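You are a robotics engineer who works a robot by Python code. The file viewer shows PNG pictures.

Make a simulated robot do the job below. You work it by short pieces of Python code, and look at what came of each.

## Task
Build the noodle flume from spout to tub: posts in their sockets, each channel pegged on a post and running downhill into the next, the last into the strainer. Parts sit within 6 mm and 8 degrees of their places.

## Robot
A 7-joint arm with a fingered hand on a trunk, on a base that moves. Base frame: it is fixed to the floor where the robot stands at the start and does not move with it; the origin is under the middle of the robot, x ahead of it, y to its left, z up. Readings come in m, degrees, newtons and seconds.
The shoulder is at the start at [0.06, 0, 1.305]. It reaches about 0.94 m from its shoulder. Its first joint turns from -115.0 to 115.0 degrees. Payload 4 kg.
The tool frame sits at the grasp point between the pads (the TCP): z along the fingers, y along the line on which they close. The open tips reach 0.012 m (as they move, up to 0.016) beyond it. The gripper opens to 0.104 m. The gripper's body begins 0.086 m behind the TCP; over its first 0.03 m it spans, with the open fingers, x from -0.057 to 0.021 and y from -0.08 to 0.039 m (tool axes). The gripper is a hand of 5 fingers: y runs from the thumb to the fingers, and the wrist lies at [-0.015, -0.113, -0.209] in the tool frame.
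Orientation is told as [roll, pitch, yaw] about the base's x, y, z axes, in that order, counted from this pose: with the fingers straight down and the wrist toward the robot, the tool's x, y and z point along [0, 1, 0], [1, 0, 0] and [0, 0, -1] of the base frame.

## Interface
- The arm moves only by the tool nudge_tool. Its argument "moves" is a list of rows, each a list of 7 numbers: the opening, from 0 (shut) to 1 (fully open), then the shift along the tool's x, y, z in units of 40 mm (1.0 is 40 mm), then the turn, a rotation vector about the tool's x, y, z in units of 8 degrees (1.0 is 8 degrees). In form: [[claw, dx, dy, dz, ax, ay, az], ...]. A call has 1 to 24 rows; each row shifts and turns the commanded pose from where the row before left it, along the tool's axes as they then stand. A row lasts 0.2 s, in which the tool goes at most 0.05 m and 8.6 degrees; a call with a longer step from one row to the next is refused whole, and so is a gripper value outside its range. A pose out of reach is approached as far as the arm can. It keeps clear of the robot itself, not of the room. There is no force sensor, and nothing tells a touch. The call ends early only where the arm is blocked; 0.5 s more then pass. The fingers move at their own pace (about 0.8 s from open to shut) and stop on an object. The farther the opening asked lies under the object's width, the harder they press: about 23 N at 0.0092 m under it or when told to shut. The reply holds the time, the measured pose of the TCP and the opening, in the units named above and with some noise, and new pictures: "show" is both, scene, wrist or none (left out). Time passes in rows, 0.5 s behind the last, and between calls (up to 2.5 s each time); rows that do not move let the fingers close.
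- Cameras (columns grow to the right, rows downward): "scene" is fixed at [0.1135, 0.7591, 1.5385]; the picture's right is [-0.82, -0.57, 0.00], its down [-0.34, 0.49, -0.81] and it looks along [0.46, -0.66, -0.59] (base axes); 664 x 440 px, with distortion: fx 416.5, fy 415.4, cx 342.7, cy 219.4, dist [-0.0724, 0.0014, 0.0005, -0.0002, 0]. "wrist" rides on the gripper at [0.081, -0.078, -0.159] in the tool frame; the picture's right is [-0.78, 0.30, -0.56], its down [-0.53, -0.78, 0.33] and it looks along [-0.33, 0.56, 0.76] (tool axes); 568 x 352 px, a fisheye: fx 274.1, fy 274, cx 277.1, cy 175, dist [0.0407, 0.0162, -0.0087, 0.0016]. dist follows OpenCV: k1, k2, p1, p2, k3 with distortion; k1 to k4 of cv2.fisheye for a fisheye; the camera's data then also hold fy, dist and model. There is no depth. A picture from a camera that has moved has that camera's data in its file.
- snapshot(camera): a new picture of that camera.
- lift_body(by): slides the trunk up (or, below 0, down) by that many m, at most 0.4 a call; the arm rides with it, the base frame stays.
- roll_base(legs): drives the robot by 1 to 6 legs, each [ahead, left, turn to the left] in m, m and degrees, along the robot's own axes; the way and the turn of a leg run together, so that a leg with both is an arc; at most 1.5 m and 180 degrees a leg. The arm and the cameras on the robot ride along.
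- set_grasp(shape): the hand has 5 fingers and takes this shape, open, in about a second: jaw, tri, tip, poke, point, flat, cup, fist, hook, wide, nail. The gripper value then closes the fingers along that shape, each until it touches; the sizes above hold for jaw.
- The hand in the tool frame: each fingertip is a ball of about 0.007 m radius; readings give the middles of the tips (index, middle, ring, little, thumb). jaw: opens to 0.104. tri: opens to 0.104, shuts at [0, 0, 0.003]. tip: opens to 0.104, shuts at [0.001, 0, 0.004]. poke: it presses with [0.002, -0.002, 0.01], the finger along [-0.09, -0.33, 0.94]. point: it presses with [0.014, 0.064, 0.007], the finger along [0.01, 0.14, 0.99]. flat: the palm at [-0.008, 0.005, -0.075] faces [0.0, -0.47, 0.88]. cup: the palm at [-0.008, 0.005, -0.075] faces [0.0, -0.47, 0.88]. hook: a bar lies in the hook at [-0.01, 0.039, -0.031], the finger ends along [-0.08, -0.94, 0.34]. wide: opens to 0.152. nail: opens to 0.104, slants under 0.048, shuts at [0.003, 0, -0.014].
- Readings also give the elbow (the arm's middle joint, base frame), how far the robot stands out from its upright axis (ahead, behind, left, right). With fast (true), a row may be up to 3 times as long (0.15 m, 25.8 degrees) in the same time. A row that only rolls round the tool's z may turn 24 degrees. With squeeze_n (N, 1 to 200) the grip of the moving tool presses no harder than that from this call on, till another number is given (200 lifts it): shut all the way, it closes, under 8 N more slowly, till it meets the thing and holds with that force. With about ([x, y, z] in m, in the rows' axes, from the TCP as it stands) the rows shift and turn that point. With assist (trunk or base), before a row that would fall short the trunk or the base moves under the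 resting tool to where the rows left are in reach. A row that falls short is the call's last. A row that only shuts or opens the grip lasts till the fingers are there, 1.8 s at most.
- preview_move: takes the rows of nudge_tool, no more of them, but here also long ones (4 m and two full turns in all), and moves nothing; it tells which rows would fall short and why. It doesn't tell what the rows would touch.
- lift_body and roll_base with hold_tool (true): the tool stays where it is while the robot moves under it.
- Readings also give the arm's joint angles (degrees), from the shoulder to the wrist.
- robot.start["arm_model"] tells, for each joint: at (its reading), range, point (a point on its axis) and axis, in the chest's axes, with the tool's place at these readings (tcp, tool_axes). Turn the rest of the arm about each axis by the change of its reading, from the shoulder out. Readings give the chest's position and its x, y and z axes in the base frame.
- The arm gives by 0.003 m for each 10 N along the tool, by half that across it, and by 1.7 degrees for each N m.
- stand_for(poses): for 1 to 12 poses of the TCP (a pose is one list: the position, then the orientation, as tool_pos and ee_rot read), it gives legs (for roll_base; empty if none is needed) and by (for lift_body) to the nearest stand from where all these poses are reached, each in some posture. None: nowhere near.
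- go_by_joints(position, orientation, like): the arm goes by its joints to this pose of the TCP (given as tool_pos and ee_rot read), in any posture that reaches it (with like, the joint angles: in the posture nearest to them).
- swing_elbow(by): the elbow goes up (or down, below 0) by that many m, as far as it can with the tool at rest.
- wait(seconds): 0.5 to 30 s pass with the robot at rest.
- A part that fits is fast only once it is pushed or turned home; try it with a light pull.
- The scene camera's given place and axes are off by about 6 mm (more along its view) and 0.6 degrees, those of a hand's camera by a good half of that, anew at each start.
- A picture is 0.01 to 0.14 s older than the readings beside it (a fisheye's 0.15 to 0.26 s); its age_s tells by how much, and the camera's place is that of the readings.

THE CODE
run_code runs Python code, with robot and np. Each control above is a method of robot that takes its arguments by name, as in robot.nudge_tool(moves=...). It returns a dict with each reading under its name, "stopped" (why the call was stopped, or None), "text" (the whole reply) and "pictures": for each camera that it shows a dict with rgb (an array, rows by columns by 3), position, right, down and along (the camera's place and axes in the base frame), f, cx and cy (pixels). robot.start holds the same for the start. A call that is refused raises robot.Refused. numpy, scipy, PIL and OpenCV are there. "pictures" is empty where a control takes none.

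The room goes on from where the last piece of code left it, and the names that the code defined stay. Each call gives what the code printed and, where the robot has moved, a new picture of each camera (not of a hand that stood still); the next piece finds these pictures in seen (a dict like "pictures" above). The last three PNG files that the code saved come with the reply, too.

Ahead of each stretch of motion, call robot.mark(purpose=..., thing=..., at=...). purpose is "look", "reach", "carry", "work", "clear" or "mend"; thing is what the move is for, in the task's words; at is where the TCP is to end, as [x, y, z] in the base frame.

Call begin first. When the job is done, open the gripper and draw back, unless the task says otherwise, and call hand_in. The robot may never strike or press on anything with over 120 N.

Request:
begin()

```text
The code runs in /workdir/runs/start0.
time: 0.0
tool_pos: [0.298, -0.3412, 1.2163]
ee_rot: [0.0, 0.0, 0.0]
gripper_width: 0.1038
shape: jaw
fingertips: [[0.0063, 0.0579, 0.0024], [-0.0109, 0.0591, 0.0036], [-0.0274, 0.0588, -0.0003], [-0.0426, 0.0567, -0.0187], [0.0003, -0.0584, 0.0019]]
joint angles: [87.9, 17.4, 19.8, 111.2, 41.4, 46.2, -97.3]
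elbow: [0.0626, -0.1038, 1.6393]
trunk travel left (down, up): [-0.885, 0.105]
robot x, y, heading: [-0.0019, 0.0025, 0.0]
stands out: [0.374, 0.276, 0.276, 0.406]
chest position: [0.0004, -0.0014, 1.3052]
chest axes: [[1.0, 0.0, -0.0004], [0.0, 1.0, 0.0005], [0.0004, -0.0005, 1.0]]
at 0 s; pictures: scene, wrist
```

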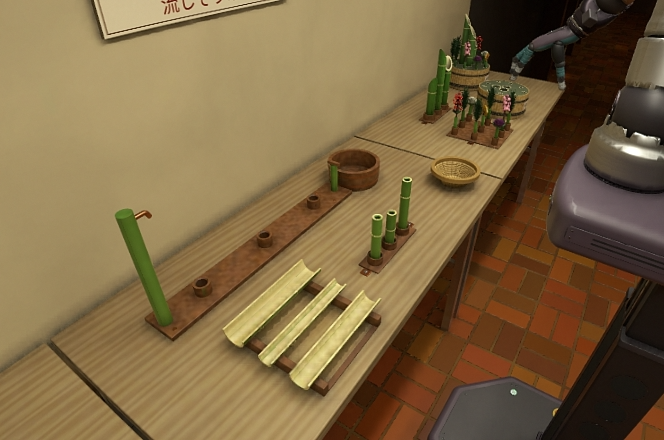

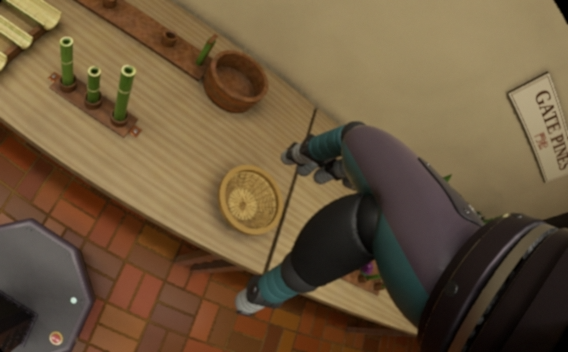

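```python
import numpy as np, cv2
from PIL import Image
print(robot.start.keys())
for k,v in robot.start.items():
    if k!='pictures': print(k, v)
for c,p in robot.start['pictures'].items():
    print(c,{k:v for k,v in p.items() if k!='rgb'})
def crop(rgb,box,s,name):
    im=Image.fromarray(rgb).crop(box)
    im=im.resize((im.width*s,im.height*s),Image.BICUBIC); im.save(name)
P=robot.start['pictures']
crop(P['scene']['rgb'],(100,130,500,410),3,'a.png')
crop(P['wrist']['rgb'],(0,0,320,250),4,'b.png')
```

```text
dict_keys(['stopped', 'text', 'time', 'tool_pos', 'ee_rot', 'gripper_width', 'shape', 'fingertips', 'joint angles', 'elbow', 'trunk travel left (down, up)', 'robot x, y, heading', 'stands out', 'chest position', 'chest axes', 'pictures', 'arm_model'])
stopped None
text time: 0.0
tool_pos: [0.298, -0.3412, 1.2163]
ee_rot: [0.0, 0.0, 0.0]
gripper_width: 0.1038
shape: jaw
fingertips: [[0.0063, 0.0579, 0.0024], [-0.0109, 0.0591, 0.0036], [-0.0274, 0.0588, -0.0003], [-0.0426, 0.0567, -0.0187], [0.0003, -0.0584, 0.0019]]
joint angles: [87.9, 17.4, 19.8, 111.2, 41.4, 46.2, -97.3]
elbow: [0.0626, -0.1038, 1.6393]
trunk travel left (down, up): [-0.885, 0.105]
robot x, y, heading: [-0.0019, 0.0025, 0.0]
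stands out: [0.374, 0.276, 0.276, 0.406]
chest position: [0.0004, -0.0014, 1.3052]
chest axes: [[1.0, 0.0, -0.0004], [0.0, 1.0, 0.0005], [0.0004, -0.0005, 1.0]]
time 0.0
tool_pos [0.298, -0.3412, 1.2163]
ee_rot [0.0, 0.0, 0.0]
gripper_width 0.1038
shape jaw
fingertips [[0.0063, 0.0579, 0.0024], [-0.0109, 0.0591, 0.0036], [-0.0274, 0.0588, -0.0003], [-0.0426, 0.0567, -0.0187], [0.0003, -0.0584, 0.0019]]
joint angles [87.9, 17.4, 19.8, 111.2, 41.4, 46.2, -97.3]
elbow [0.0626, -0.1038, 1.6393]
trunk travel left (down, up) [-0.885, 0.105]
robot x, y, heading [-0.0019, 0.0025, 0.0]
stands out [0.374, 0.276, 0.276, 0.406]
chest position [0.0004, -0.0014, 1.3052]
chest axes [[1.0, 0.0, -0.0004], [0.0, 1.0, 0.0005], [0.0004, -0.0005, 1.0]]
arm_model {'at': [87.87, 17.4, 19.84, 111.23, 41.39, 46.22, -97.29], 'range': [[-112.0, 112.0], [-18.0, 155.0], [-147.0, 147.0], [2.0, 152.0], [-164.0, 164.0], [-115.0, 115.0], [-172.0, 172.0]], 'point': [[0.0596, 0.0005, -0.0999], [0.0595, 0.0006, 0.0001], [0.0607, -0.0307, 0.1003], [0.0633, -0.1038, 0.3342], [0.1018, -0.1841, 0.2662], [0.1835, -0.3546, 0.1216], [0.2256, -0.3546, 0.0657]], 'axis': [[0.0004, -0.0005, -1.0], [0.9993, 0.0372, 0.0003], [0.0108, -0.2983, 0.9544], [0.9279, 0.3586, 0.1016], [0.3434, -0.7164, -0.6073], [0.792, -0.1267, 0.5972], [0.602, -0.0003, -0.7985]], 'slides': [False, False, False, False, False, False, False], 'tcp': [0.297, -0.3397, -0.0876], 'tool_axes': [[0.0, 1.0, -0.0004], [1.0, 0.0, 0.0003], [0.0003, -0.0004, -1.0]]}
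scene {'position': array([0.1135, 0.7591, 1.5385]), 'right': array([-0.821 , -0.5709,  0.    ]), 'down': array([-0.3384,  0.4865, -0.8055]), 'along': array([ 0.4599, -0.6613, -0.5926]), 'f': 416.5, 'cx': 342.7, 'cy': 219.4, 'fy': 415.4, 'dist': array([-0.0724,  0.0014,  0.0005, -0.0002,  0.    ]), 'model': 'radial', 'age_s': 0.036}
wrist {'position': array([ 0.22  , -0.26  ,  1.3752]), 'right': array([ 0.2974, -0.7767,  0.5554]), 'down': array([-0.7769, -0.535 , -0.3321]), 'along': array([ 0.555 , -0.3326, -0.7624]), 'f': 274.1, 'cx': 277.1, 'cy': 175.0, 'fy': 274.0, 'dist': array([ 0.0407,  0.0162, -0.0087,  0.0016]), 'model': 'fisheye', 'age_s': 0.198}
at 0 s; pictures: a.png, b.png
```

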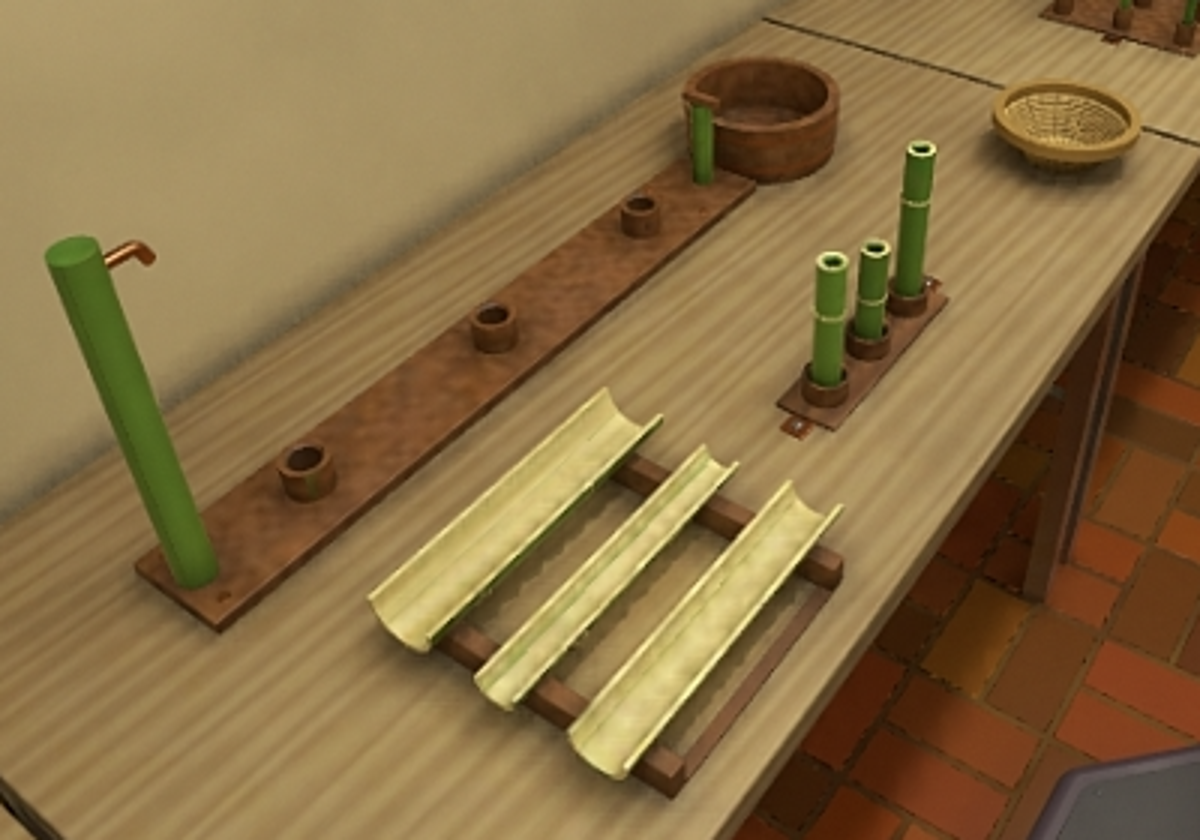

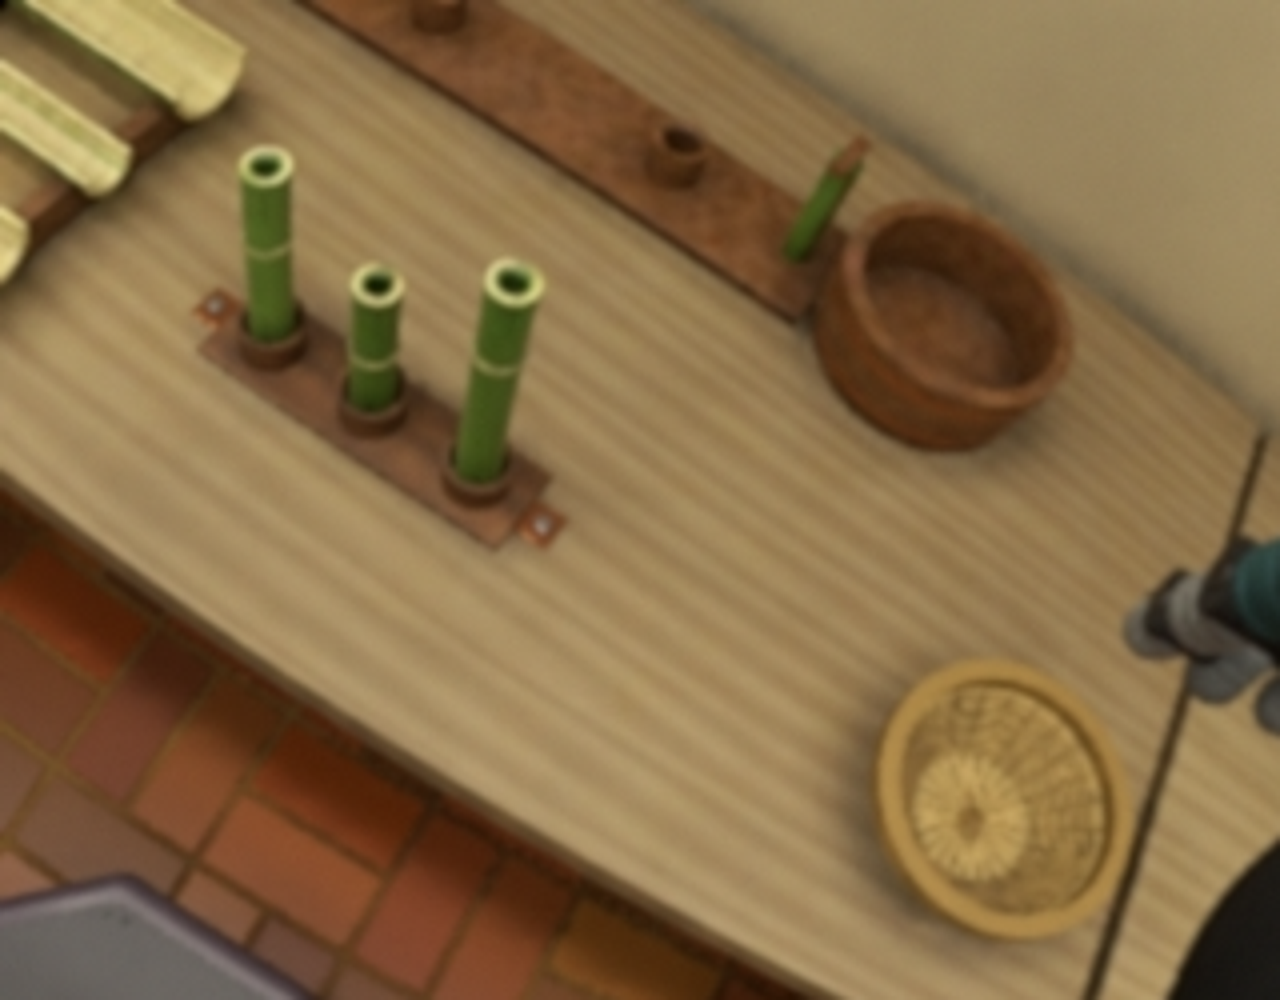

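```python
from scipy.spatial.transform import Rotation as Rot
from scipy.optimize import least_squares
np.set_printoptions(precision=4,suppress=True,linewidth=150)
def K(c): return np.array([[c['f'],0,c['cx']],[0,c.get('fy',c['f']),c['cy']],[0,0,1.]])
def Rc(c):
    M=np.array([c['right'],c['down'],c['along']],float).T
    u,s,vt=np.linalg.svd(M); return u@vt
def ray(c,uv):
    p=np.array(uv,float).reshape(1,1,2)
    if c['model']=='fisheye': q=cv2.fisheye.undistortPoints(p,K(c),np.array(c['dist'],float))
    else: q=cv2.undistortPoints(p,K(c),np.array(c['dist'],float))
    d=Rc(c)@np.array([q[0,0,0],q[0,0,1],1.]); return d/np.linalg.norm(d)
def proj(c,Pw):
    Pw=np.atleast_2d(np.array(Pw,float)); q=(Pw-np.array(c['position']))@Rc(c)
    d=np.array(c['dist'],float)
    if c['model']=='fisheye':
        r=np.hypot(q[:,0],q[:,1]); th=np.arctan2(r,q[:,2]); td=th*(1+d[0]*th**2+d[1]*th**4+d[2]*th**6+d[3]*th**8)
        x=q[:,0]/np.maximum(r,1e-9)*td; y=q[:,1]/np.maximum(r,1e-9)*td
    else:
        a=q[:,0]/q[:,2]; b=q[:,1]/q[:,2]; r2=a*a+b*b; k=1+d[0]*r2+d[1]*r2**2+d[4]*r2**3
        x=a*k+2*d[2]*a*b+d[3]*(r2+2*a*a); y=b*k+d[2]*(r2+2*b*b)+2*d[3]*a*b
    return np.c_[c['f']*x+c['cx'],c.get('fy',c['f'])*y+c['cy']]
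def onz(c,uv,z):
    d=ray(c,uv); p=np.array(c['position']); return p+d*(z-p[2])/d[2]
def tri(obs):
    A=np.zeros((3,3));b=np.zeros(3)
    for c,uv in obs:
        d=ray(c,uv);M=np.eye(3)-np.outer(d,d);A+=M;b+=M@np.array(c['position'])
    X=np.linalg.solve(A,b)
    return X,[np.round(proj(c,X)[0]-np.array(uv),1) for c,uv in obs]
def avg(cam,n=8):
    L=[robot.snapshot(camera=cam) for i in range(n)]
    L=[l['pictures'][cam] for l in L]
    c=dict(L[-1]); c['rgb']=np.clip(np.mean([l['rgb'].astype(float) for l in L],0),0,255).round().astype(np.uint8)
    for k in ('position','right','down','along'): c[k]=np.mean([l[k] for l in L],0)
    return c
from PIL import ImageDraw
def zoom(c,box,s,name,pts=None,lines=None,grid=10,gain=1.0):
    rgb=c['rgb'] if isinstance(c,dict) else c
    if gain!=1: rgb=np.clip(rgb*gain,0,255).astype(np.uint8)
    im=Image.fromarray(rgb).crop(box); im=im.resize((im.width*s,im.height*s),Image.BICUBIC)
    d=ImageDraw.Draw(im)
    f=lambda p:((p[0]-box[0]+.5)*s,(p[1]-box[1]+.5)*s)
    if grid:
        for x in range(-(-box[0]//grid)*grid,box[2],grid):
            X=f((x,0))[0]; d.line([(X,0),(X,8)],fill=(255,255,0)); d.text((X+2,8),str(x),fill=(255,255,255))
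        for y in range(-(-box[1]//grid)*grid,box[3],grid):
            Y=f((0,y))[1]; d.line([(0,Y),(8,Y)],fill=(255,255,0)); d.text((10,Y-5),str(y),fill=(255,255,255))
    if pts is not None:
        for p in np.atleast_2d(pts):
            X,Y=f(p); d.ellipse([X-1.5,Y-1.5,X+1.5,Y+1.5],fill=(255,0,255))
    if lines is not None:
        for l in lines: d.line([f(p) for p in l],fill=(0,255,255),width=1)
    im.save(name)
S0=avg('scene',16); W0=avg('wrist',16)
print(S0['position'],W0['position'],W0['along'])
zoom(S0,(295,135,425,285),8,'a.png')
zoom(S0,(210,245,390,405),7,'b.png')
zoom(S0,(105,195,290,350),7,'c.png')
```

```text
[0.1135 0.7591 1.5385] [ 0.22   -0.26    1.3752] [ 0.555  -0.3326 -0.7624]
at 0 s; pictures: a.png, b.png, c.png
```

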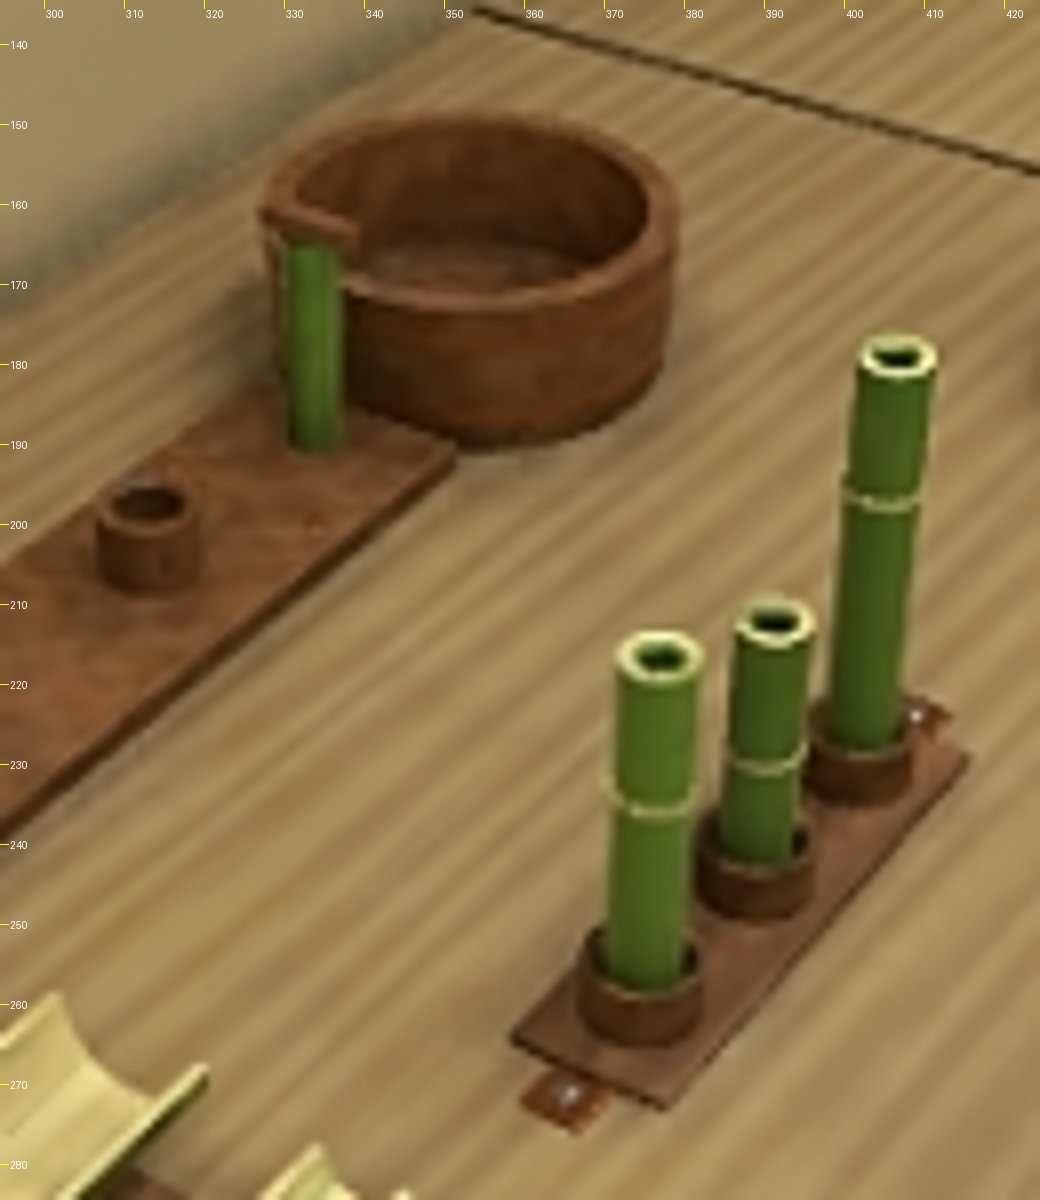

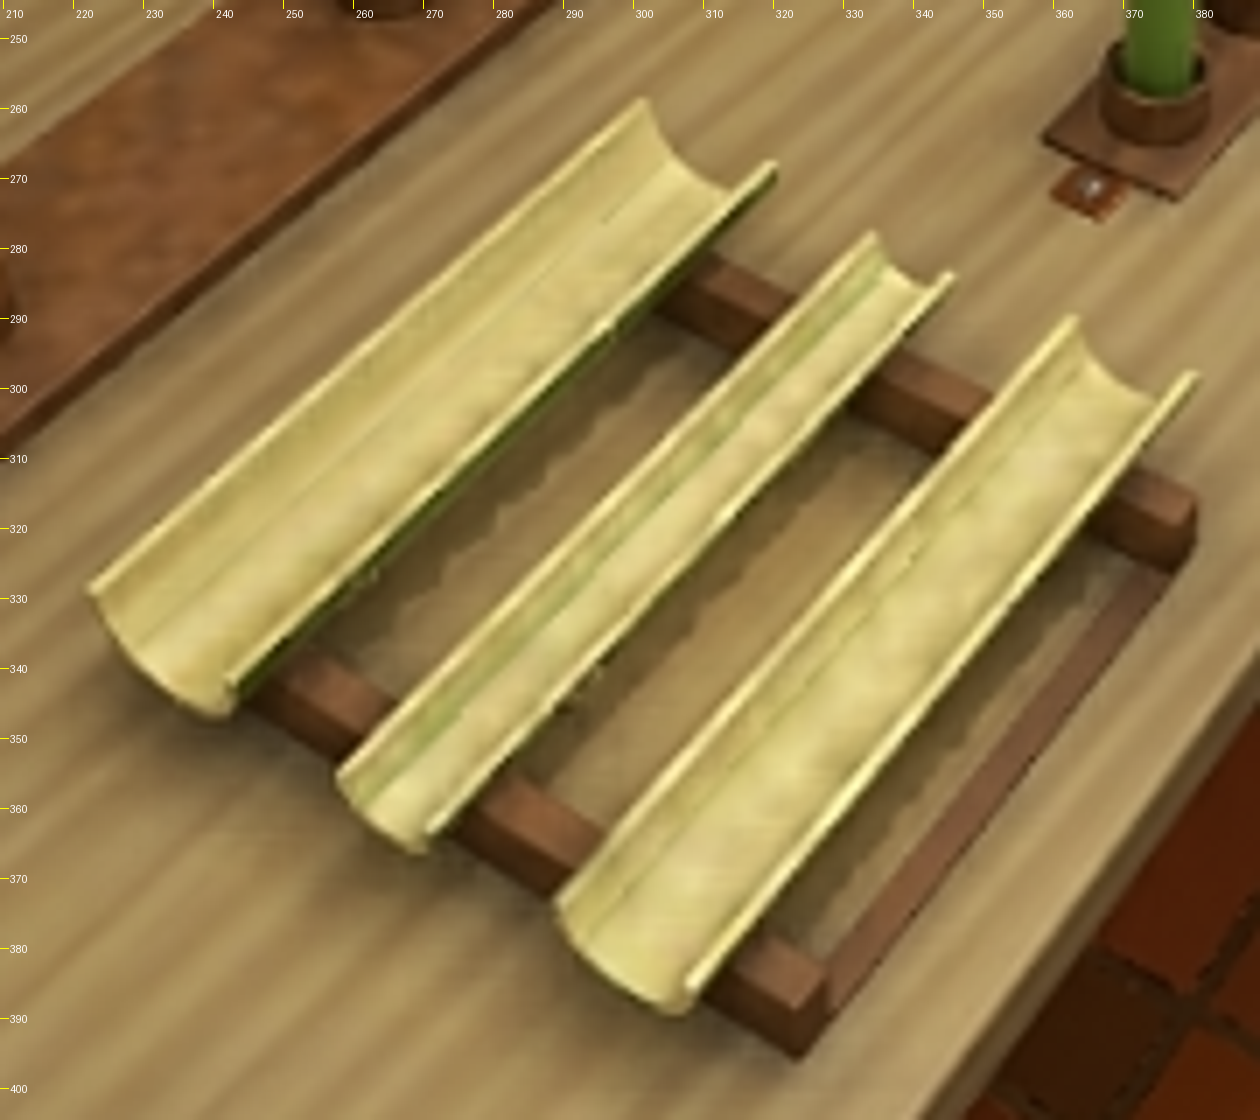

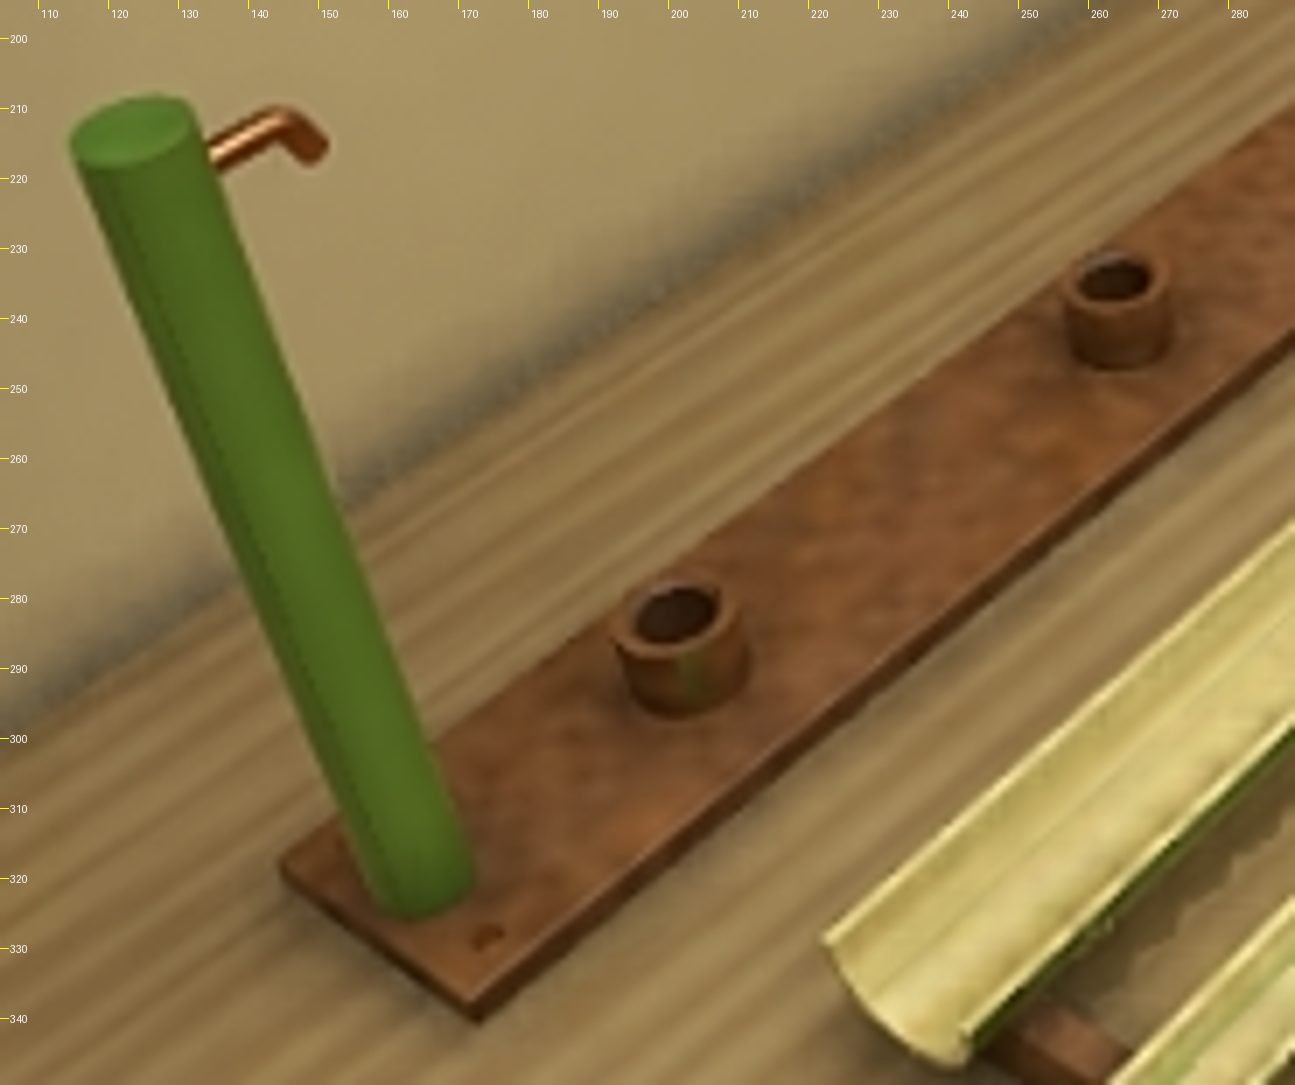

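```python
zoom(W0,(0,0,150,150),8,'a.png')
zoom(W0,(140,0,290,130),8,'b.png')
zoom(W0,(200,150,320,250),8,'c.png')
```

```text
at 0 s; pictures: a.png, b.png, c.png
```

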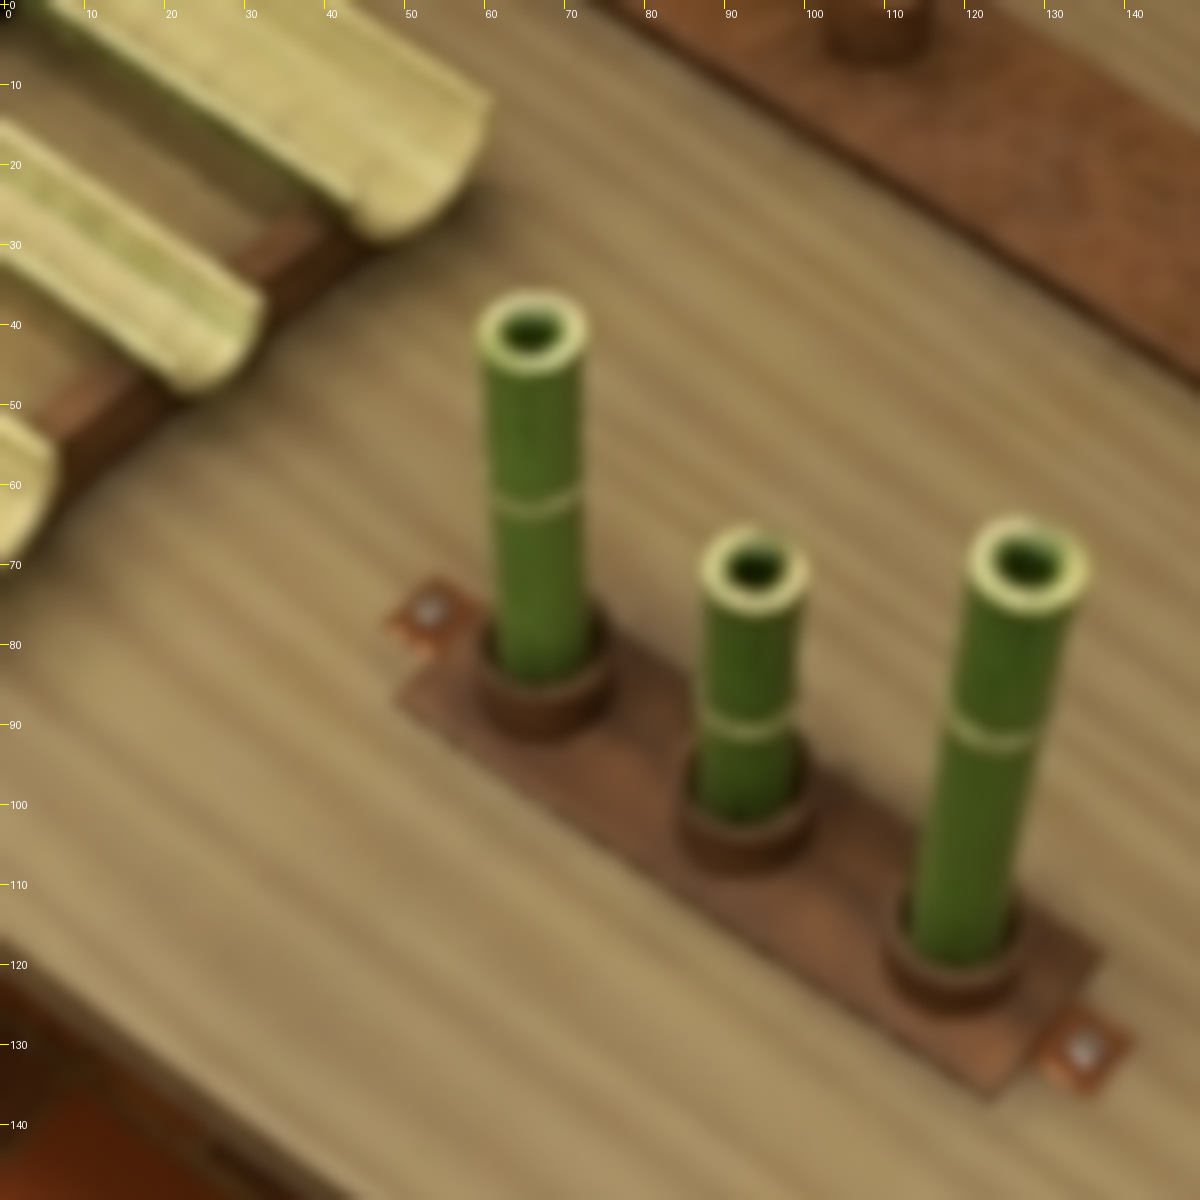

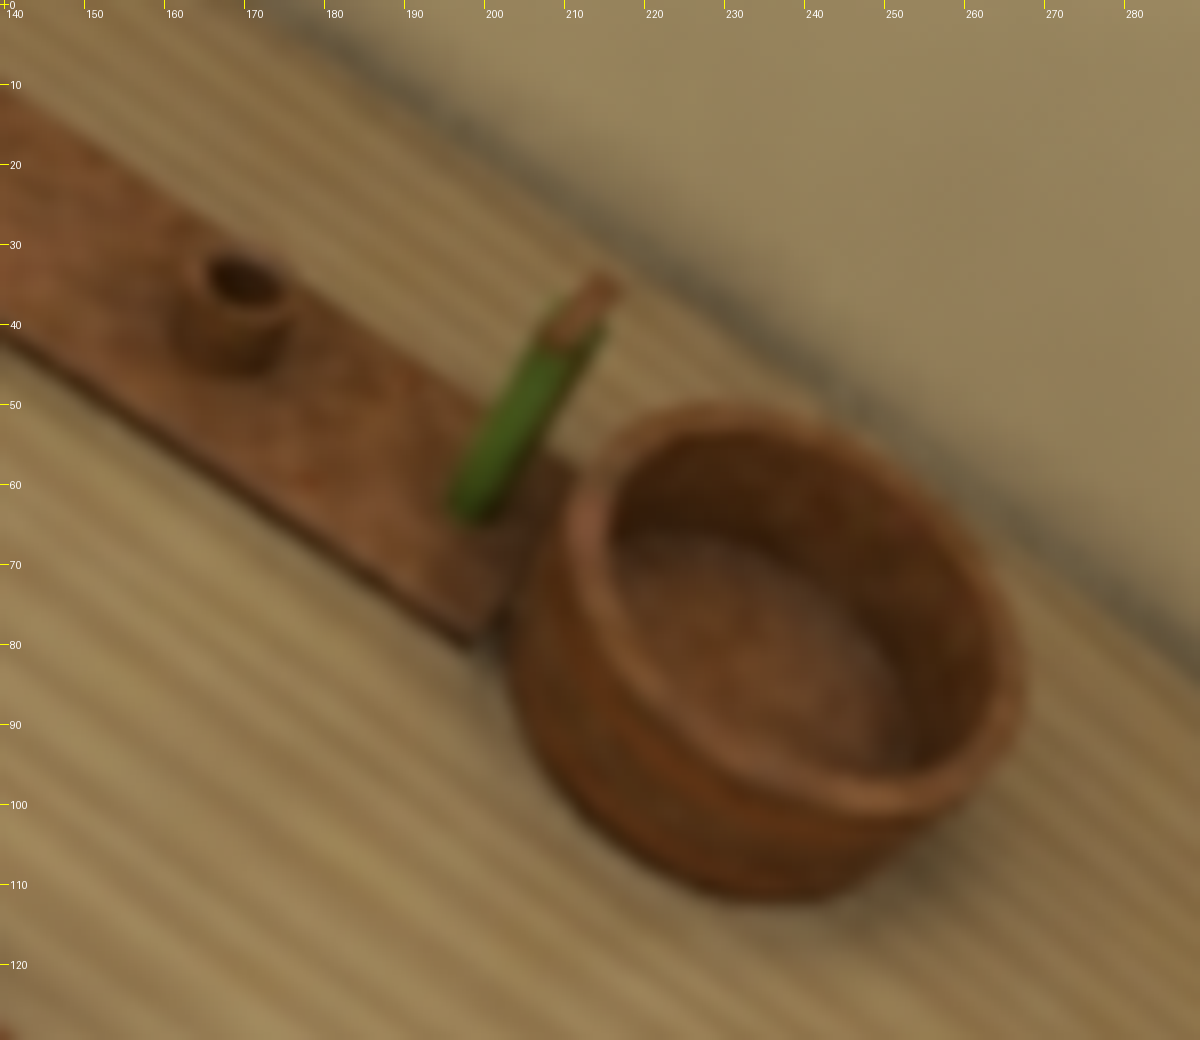

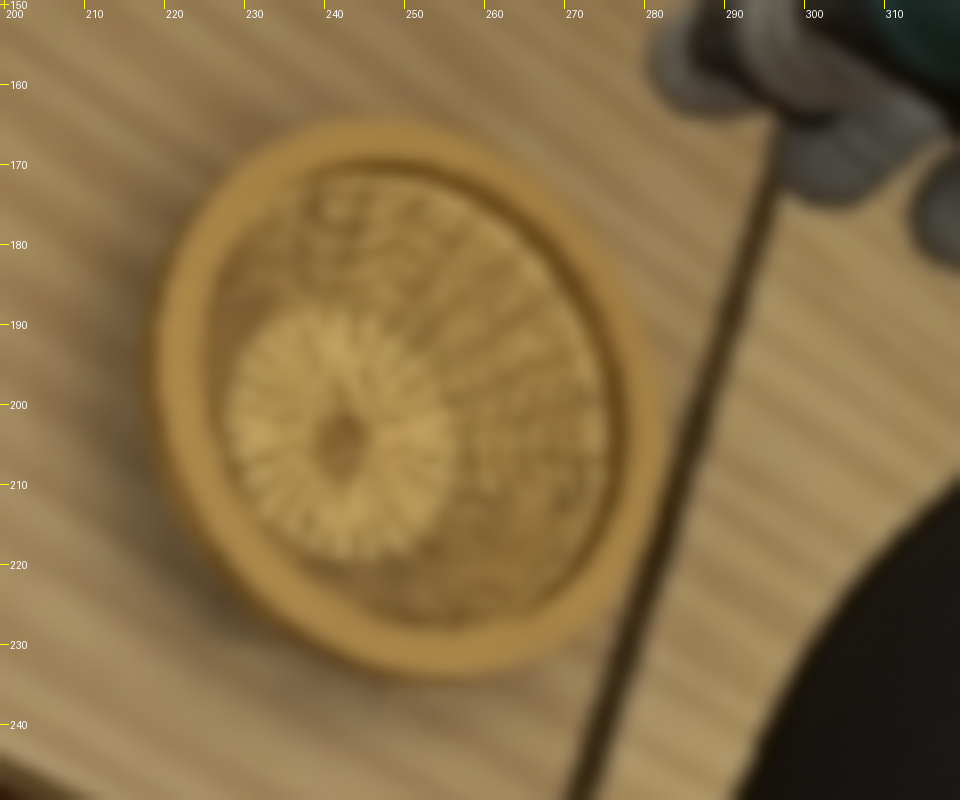

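```python
zoom(S0,(415,140,500,200),10,'a.png')
zoom(S0,(80,0,300,60),5,'b.png')
zoom(S0,(400,0,664,260),4,'c.png')
```

```text
at 0 s; pictures: a.png, b.png, c.png
```

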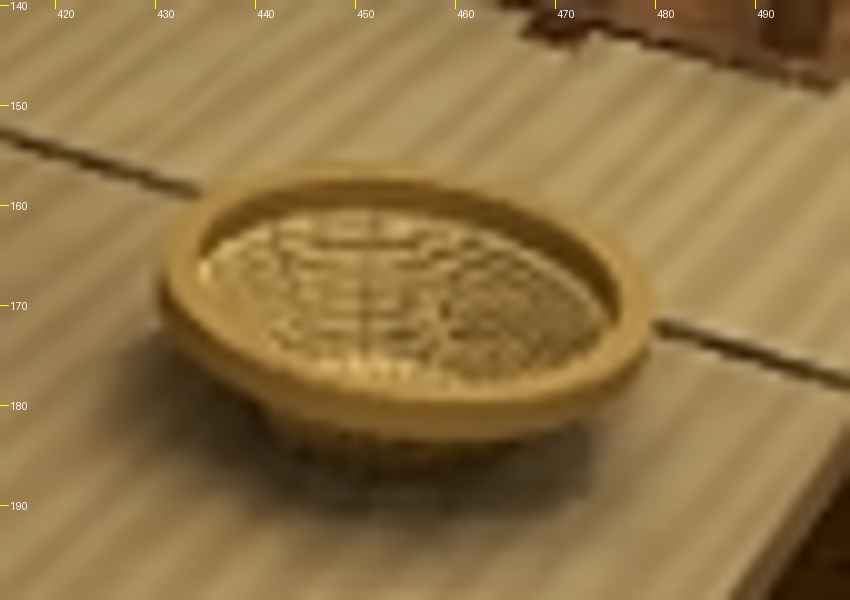

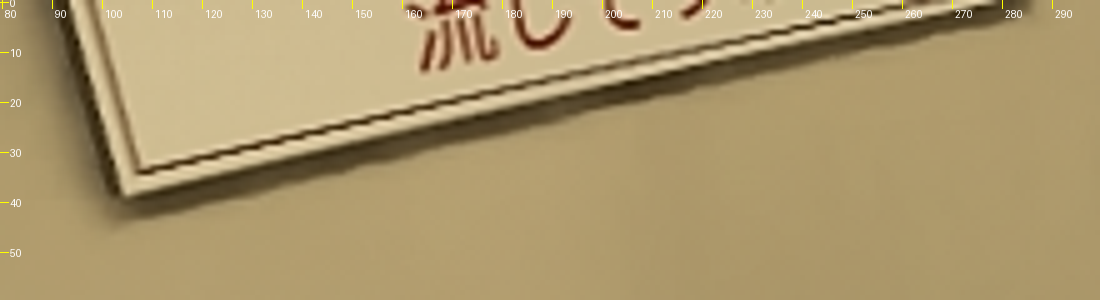

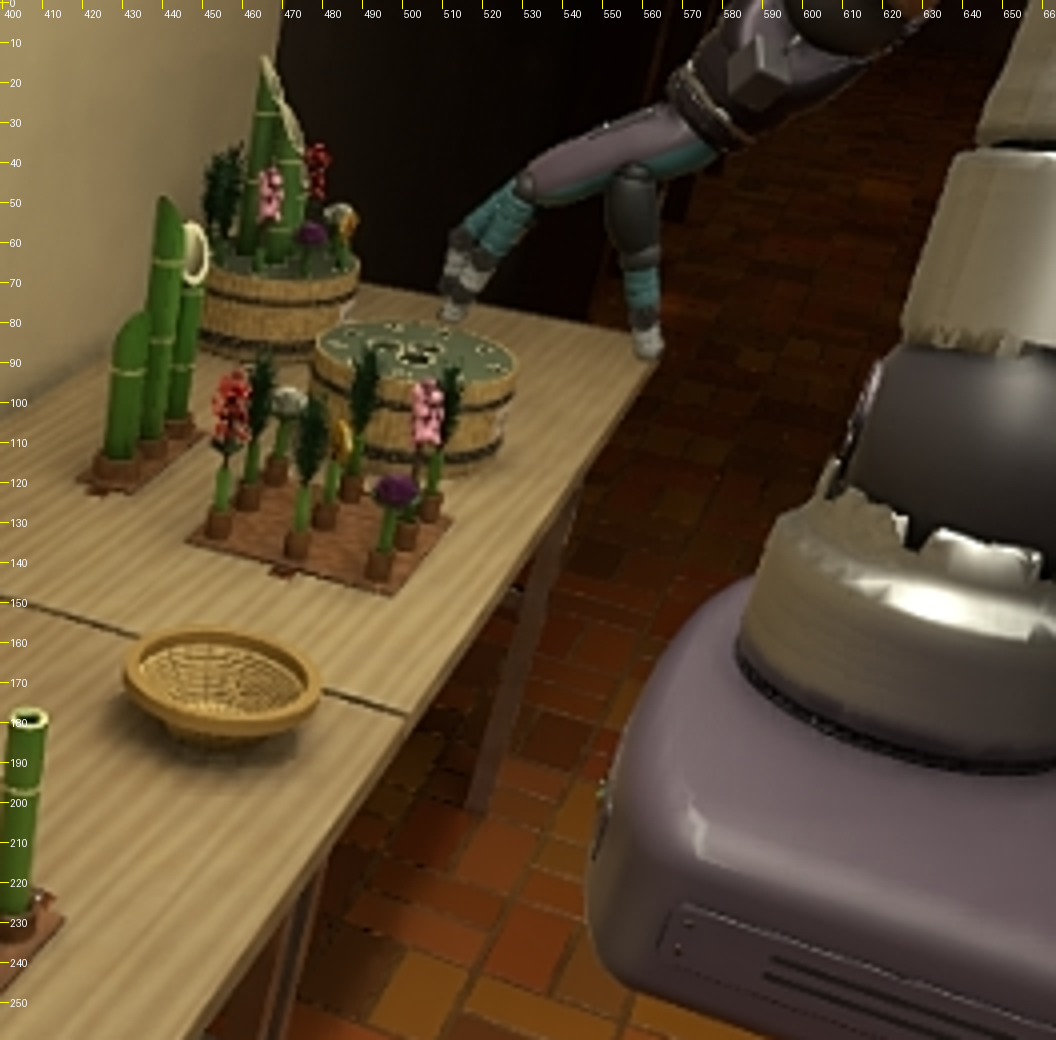

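```python
pairs={
'postM':((376.8,216.5),(66.0,40.9)),
'postS':((391.2,212.1),(93.8,70.6)),
'postL':((406.5,179.0),(128.0,70.0)),
'screw1':((365.3,271.2),(53.2,75.8)),
'screw2':((409.0,223.8),(135.0,130.8)),
'sock3':((313.0,197.2),(170.0,34.4)),
'rackc1':((377.5,272.6),(48.8,86.6)),
'rackc2':((415.6,229.3),(123.2,136.8)),
'boardc':((351.2,190.6),(198.0,78.8)),
'chWfar':((301.2,258.7),(60.8,11.8)),
'chNfar':((334.2,277.6),(32.6,36.8)),
'chMfar':((362.8,289.6),(6.6,55.8)),
'tub':((353.0,161.0),(239.0,75.5)),
'strainer':((455,167.8),(250.5,198.8)),
'rest':((333.2,162.2),(212,38.5)),
}
for k,(a,b) in pairs.items():
    print(k,*tri([(S0,a),(W0,b)]))
```

```text
postM [0.5083 0.0472 0.9509] [array([0.1, 0.1]), array([ 0.1, -0.2])]
postS [ 0.5087 -0.0273  0.9208] [array([0., 0.]), array([ 0., -0.])]
postL [ 0.5099 -0.1019  0.9827] [array([0., 0.]), array([ 0. , -0.1])]
screw1 [0.5062 0.0942 0.8087] [array([0., 0.]), array([ 0., -0.])]
screw2 [ 0.5094 -0.1478  0.8094] [array([-0.3, -0.3]), array([-0.3,  0.4])]
sock3 [ 0.785  -0.0505  0.8501] [array([0.1, 0.1]), array([ 0.1, -0.1])]
rackc1 [0.4783 0.0808 0.8085] [array([0., 0.]), array([ 0., -0.])]
rackc2 [ 0.4814 -0.1352  0.8092] [array([-0.3, -0.2]), array([-0.2,  0.4])]
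boardc [ 0.7382 -0.1873  0.8195] [array([0. , 0.1]), array([ 0. , -0.1])]
chWfar [0.6283 0.195  0.8624] [array([0.1, 0.1]), array([ 0.1, -0.1])]
chNfar [0.5331 0.1912 0.8495] [array([-0.1, -0.1]), array([-0.1,  0.2])]
chMfar [0.4546 0.1899 0.8547] [array([-0.2, -0.2]), array([-0.2,  0.2])]
tub [ 0.7874 -0.2716  0.8733] [array([0.3, 0.4]), array([ 0.4, -0.5])]
strainer [ 0.4966 -0.4434  0.8643] [array([-0., -0.]), array([-0. ,  0.1])]
rest [ 0.7866 -0.1582  0.9205] [array([0.1, 0.2]), array([ 0.2, -0.2])]
at 0 s; pictures: none, as the robot has not moved
```

```python
for k,uv in {'s1':(201.0,282.2),'s2':(263.7,234.3),'s3':(313.0,197.2)}.items(): print(k,onz(S0,uv,0.850))
for k,uv in {'b1':(144.3,317.6),'b2':(172.5,338.0),'b3':(351.2,190.6),'spbase':(163.5,320.5)}.items(): print(k,onz(S0,uv,0.8185))
ch={'W':([(301.2,258.7),(319.6,267.8),(222.6,328.6),(242.4,342.4)],0.8624),
    'N':([(334.2,277.6),(345.2,283.4),(258.2,354.8),(270.9,363.5)],0.8495),
    'M':([(362.8,289.6),(379.6,297.8),(289.3,373.6),(308.4,386.2)],0.8547)}
for k,(L,z) in ch.items():
    X=np.array([onz(S0,u,z) for u in L]); print(k,X,'w',np.linalg.norm(X[0]-X[1]),np.linalg.norm(X[2]-X[3]),'L',np.linalg.norm(X[0]-X[2]),np.linalg.norm(X[1]-X[3]))
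def onx(c,uv,x):
    d=ray(c,uv); p=np.array(c['position']); return p+d*(x-p[0])/d[0]
print('spout top',onx(S0,(123.5,213.3),0.78),'tip',onx(S0,(149.5,216),0.78),'elbow',onx(S0,(145,211.5),0.78))
print('rack',[onz(S0,u,0.805) for u in [(323.3,395.8),(378,326)]])
print('wall',[onz(S0,u,0.805) for u in [(110,298),(250,203),(330,152)]])
print('edge',[onz(S0,u,0.805) for u in [(340,402),(390,335),(499,178)]])
```

```text
s1 [0.7777 0.383  0.85  ]
s2 [0.7824 0.1662 0.85  ]
s3 [ 0.7857 -0.051   0.85  ]
b1 [0.8249 0.5155 0.8185]
b2 [0.7259 0.5132 0.8185]
b3 [ 0.7394 -0.1889  0.8185]
spbase [0.7822 0.4948 0.8185]
W [[0.6287 0.1948 0.8624]
 [0.5724 0.195  0.8624]
 [0.6242 0.4526 0.8624]
 [0.5664 0.4534 0.8624]] w 0.056317791520807674 0.05776767271645019 L 0.257853607150509 0.2585306529878759
N [[0.5326 0.1914 0.8495]
 [0.5006 0.1924 0.8495]
 [0.5285 0.4506 0.8495]
 [0.4949 0.451  0.8495]] w 0.032044364178446576 0.03366950006222951 L 0.2592994154859519 0.2586675080850212
M [[0.4539 0.1902 0.8547]
 [0.4098 0.1901 0.8547]
 [0.4492 0.4498 0.8547]
 [0.404  0.4498 0.8547]] w 0.04405463798401441 0.045199181236806496 L 0.2596831890030106 0.25976986134302177
spout top [0.78   0.4929 1.1116] tip [0.78   0.4482 1.079 ] elbow [0.78   0.4538 1.0928]
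rack [array([0.3892, 0.4271, 0.805 ]), array([0.3909, 0.2234, 0.805 ])]
wall [array([0.9607, 0.5246, 0.805 ]), array([0.9726, 0.0356, 0.805 ]), array([ 0.9715, -0.3897,  0.805 ])]
edge [array([0.3559, 0.4194, 0.805 ]), array([0.3567, 0.2298, 0.805 ]), array([ 0.3751, -0.5709,  0.805 ])]
at 0 s; pictures: none, as the robot has not moved
```

```python
def circ(C,r,n=60): 
    t=np.linspace(0,2*np.pi,n); return np.c_[C[0]+r*np.cos(t),C[1]+r*np.sin(t),np.full(n,C[2])]
def fitcirc(obs,x0):
    def res(x):
        out=[]
        for c,pts in obs:
            for uv in pts:
                X=onz(c,uv,x[2]); out.append((np.hypot(X[0]-x[0],X[1]-x[1])-x[3])*1000)
        return out
    r=least_squares(res,x0); return r.x,np.round(r.fun,1)
z=lambda box,s,L:[(box[0]+a/s-.5,box[1]+b/s-.5) for a,b in L]
# strainer outer top edge
so=fitcirc([(S0,z((415,140),10,[(160,262),(350,158),(500,178),(600,230),(657,310),(600,375),(470,403),(300,375),(200,320)])),
            (W0,z((200,150),8,[(375,118),(500,160),(610,265),(665,430),(620,590),(450,677),(300,625),(190,500),(155,360),(220,190)]))],[0.5,-0.44,0.86,0.08])
si=fitcirc([(S0,z((415,140),10,[(198,255),(360,178),(500,198),(590,245),(622,305),(570,362),(470,380),(320,357),(230,310)])),
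            (W0,z((200,150),8,[(380,155),(500,195),(590,290),(628,440),(585,565),(450,628),(320,585),(235,490),(205,360),(250,215)]))],[0.5,-0.44,0.86,0.07])
to=fitcirc([(S0,z((295,135),8,[(262,205),(350,132),(480,113),(600,135),(680,210),(610,290),(480,311),(370,295)])),
            (W0,z((140,0),8,[(730,398),(850,435),(970,540),(1027,690),(970,790),(880,815),(740,780),(620,675),(567,525),(620,430)]))],[0.79,-0.27,0.87,0.08])
ti=fitcirc([(S0,z((295,135),8,[(297,200),(370,143),(480,127),(590,148),(650,212),(590,270),(480,290),(380,277)])),
            (W0,z((140,0),8,[(735,427),(850,465),(950,555),(995,680),(950,757),(880,776),(750,745),(650,650),(608,530),(650,452)]))],[0.79,-0.27,0.87,0.07])
for n,r in zip(['so','si','to','ti'],[so,si,to,ti]): print(n,r)
for uv in [(262,327),(295,340)]:
    for zz in (0.83,0.815,0.805): print(uv,onz(S0,uv,zz))
zoom(S0,(235,295,345,375),11,'a.png',gain=1.3)
zoom(S0,(295,135,425,285),8,'b.png',lines=[proj(S0,circ([0.5083,0.0472,0.9509],0.014)),proj(S0,circ([0.5083,0.0472,0.9509],0.008)),proj(S0,circ([0.785,-0.0505,0.85],0.015)),proj(S0,circ([0.785,-0.0505,0.85],0.02))])
```

```text
so (array([ 0.4993, -0.4478,  0.8652,  0.0812]), array([-0.9,  0.7,  2.5, -0.6,  1.7,  1.5,  3. ,  1.2, -0.9,  1.1, -0.8, -0.4,  0. , -1. , -1.9, -2.7, -1.3, -0.4, -0.9]))
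si (array([ 0.4991, -0.4471,  0.8658,  0.0686]), array([-1.1, -2.1,  0.8,  2.2,  2.9,  3.2,  2. , -0.1, -0.7,  1.9,  1. ,  0.7, -0.4, -1. , -2.6, -2.8, -2. , -2.4,  0.5]))
to (array([ 0.7872, -0.272 ,  0.8775,  0.0868]), array([ 0.2, -2. , -0.6, -0.3, -0.1,  1.5,  0. , -1.7,  2. ,  2.2,  0.3,  0.5, -0.8, -0.1,  1.4, -0.1, -1. , -1.4]))
ti (array([ 0.7868, -0.2721,  0.8784,  0.0725]), array([ 0.5, -2.3, -1.5,  0.2,  1.4, -0.4, -0.8, -0.3,  2.1,  0.5, -0.2,  1.2,  0.4, -0.4,  1. , -1.4, -0.4,  0.4]))
(262, 327) [0.5829 0.3858 0.83  ]
(262, 327) [0.5928 0.3779 0.815 ]
(262, 327) [0.5995 0.3726 0.805 ]
(295, 340) [0.5034 0.3712 0.83  ]
(295, 340) [0.5116 0.363  0.815 ]
(295, 340) [0.5171 0.3575 0.805 ]
at 0 s; pictures: a.png, b.png
```

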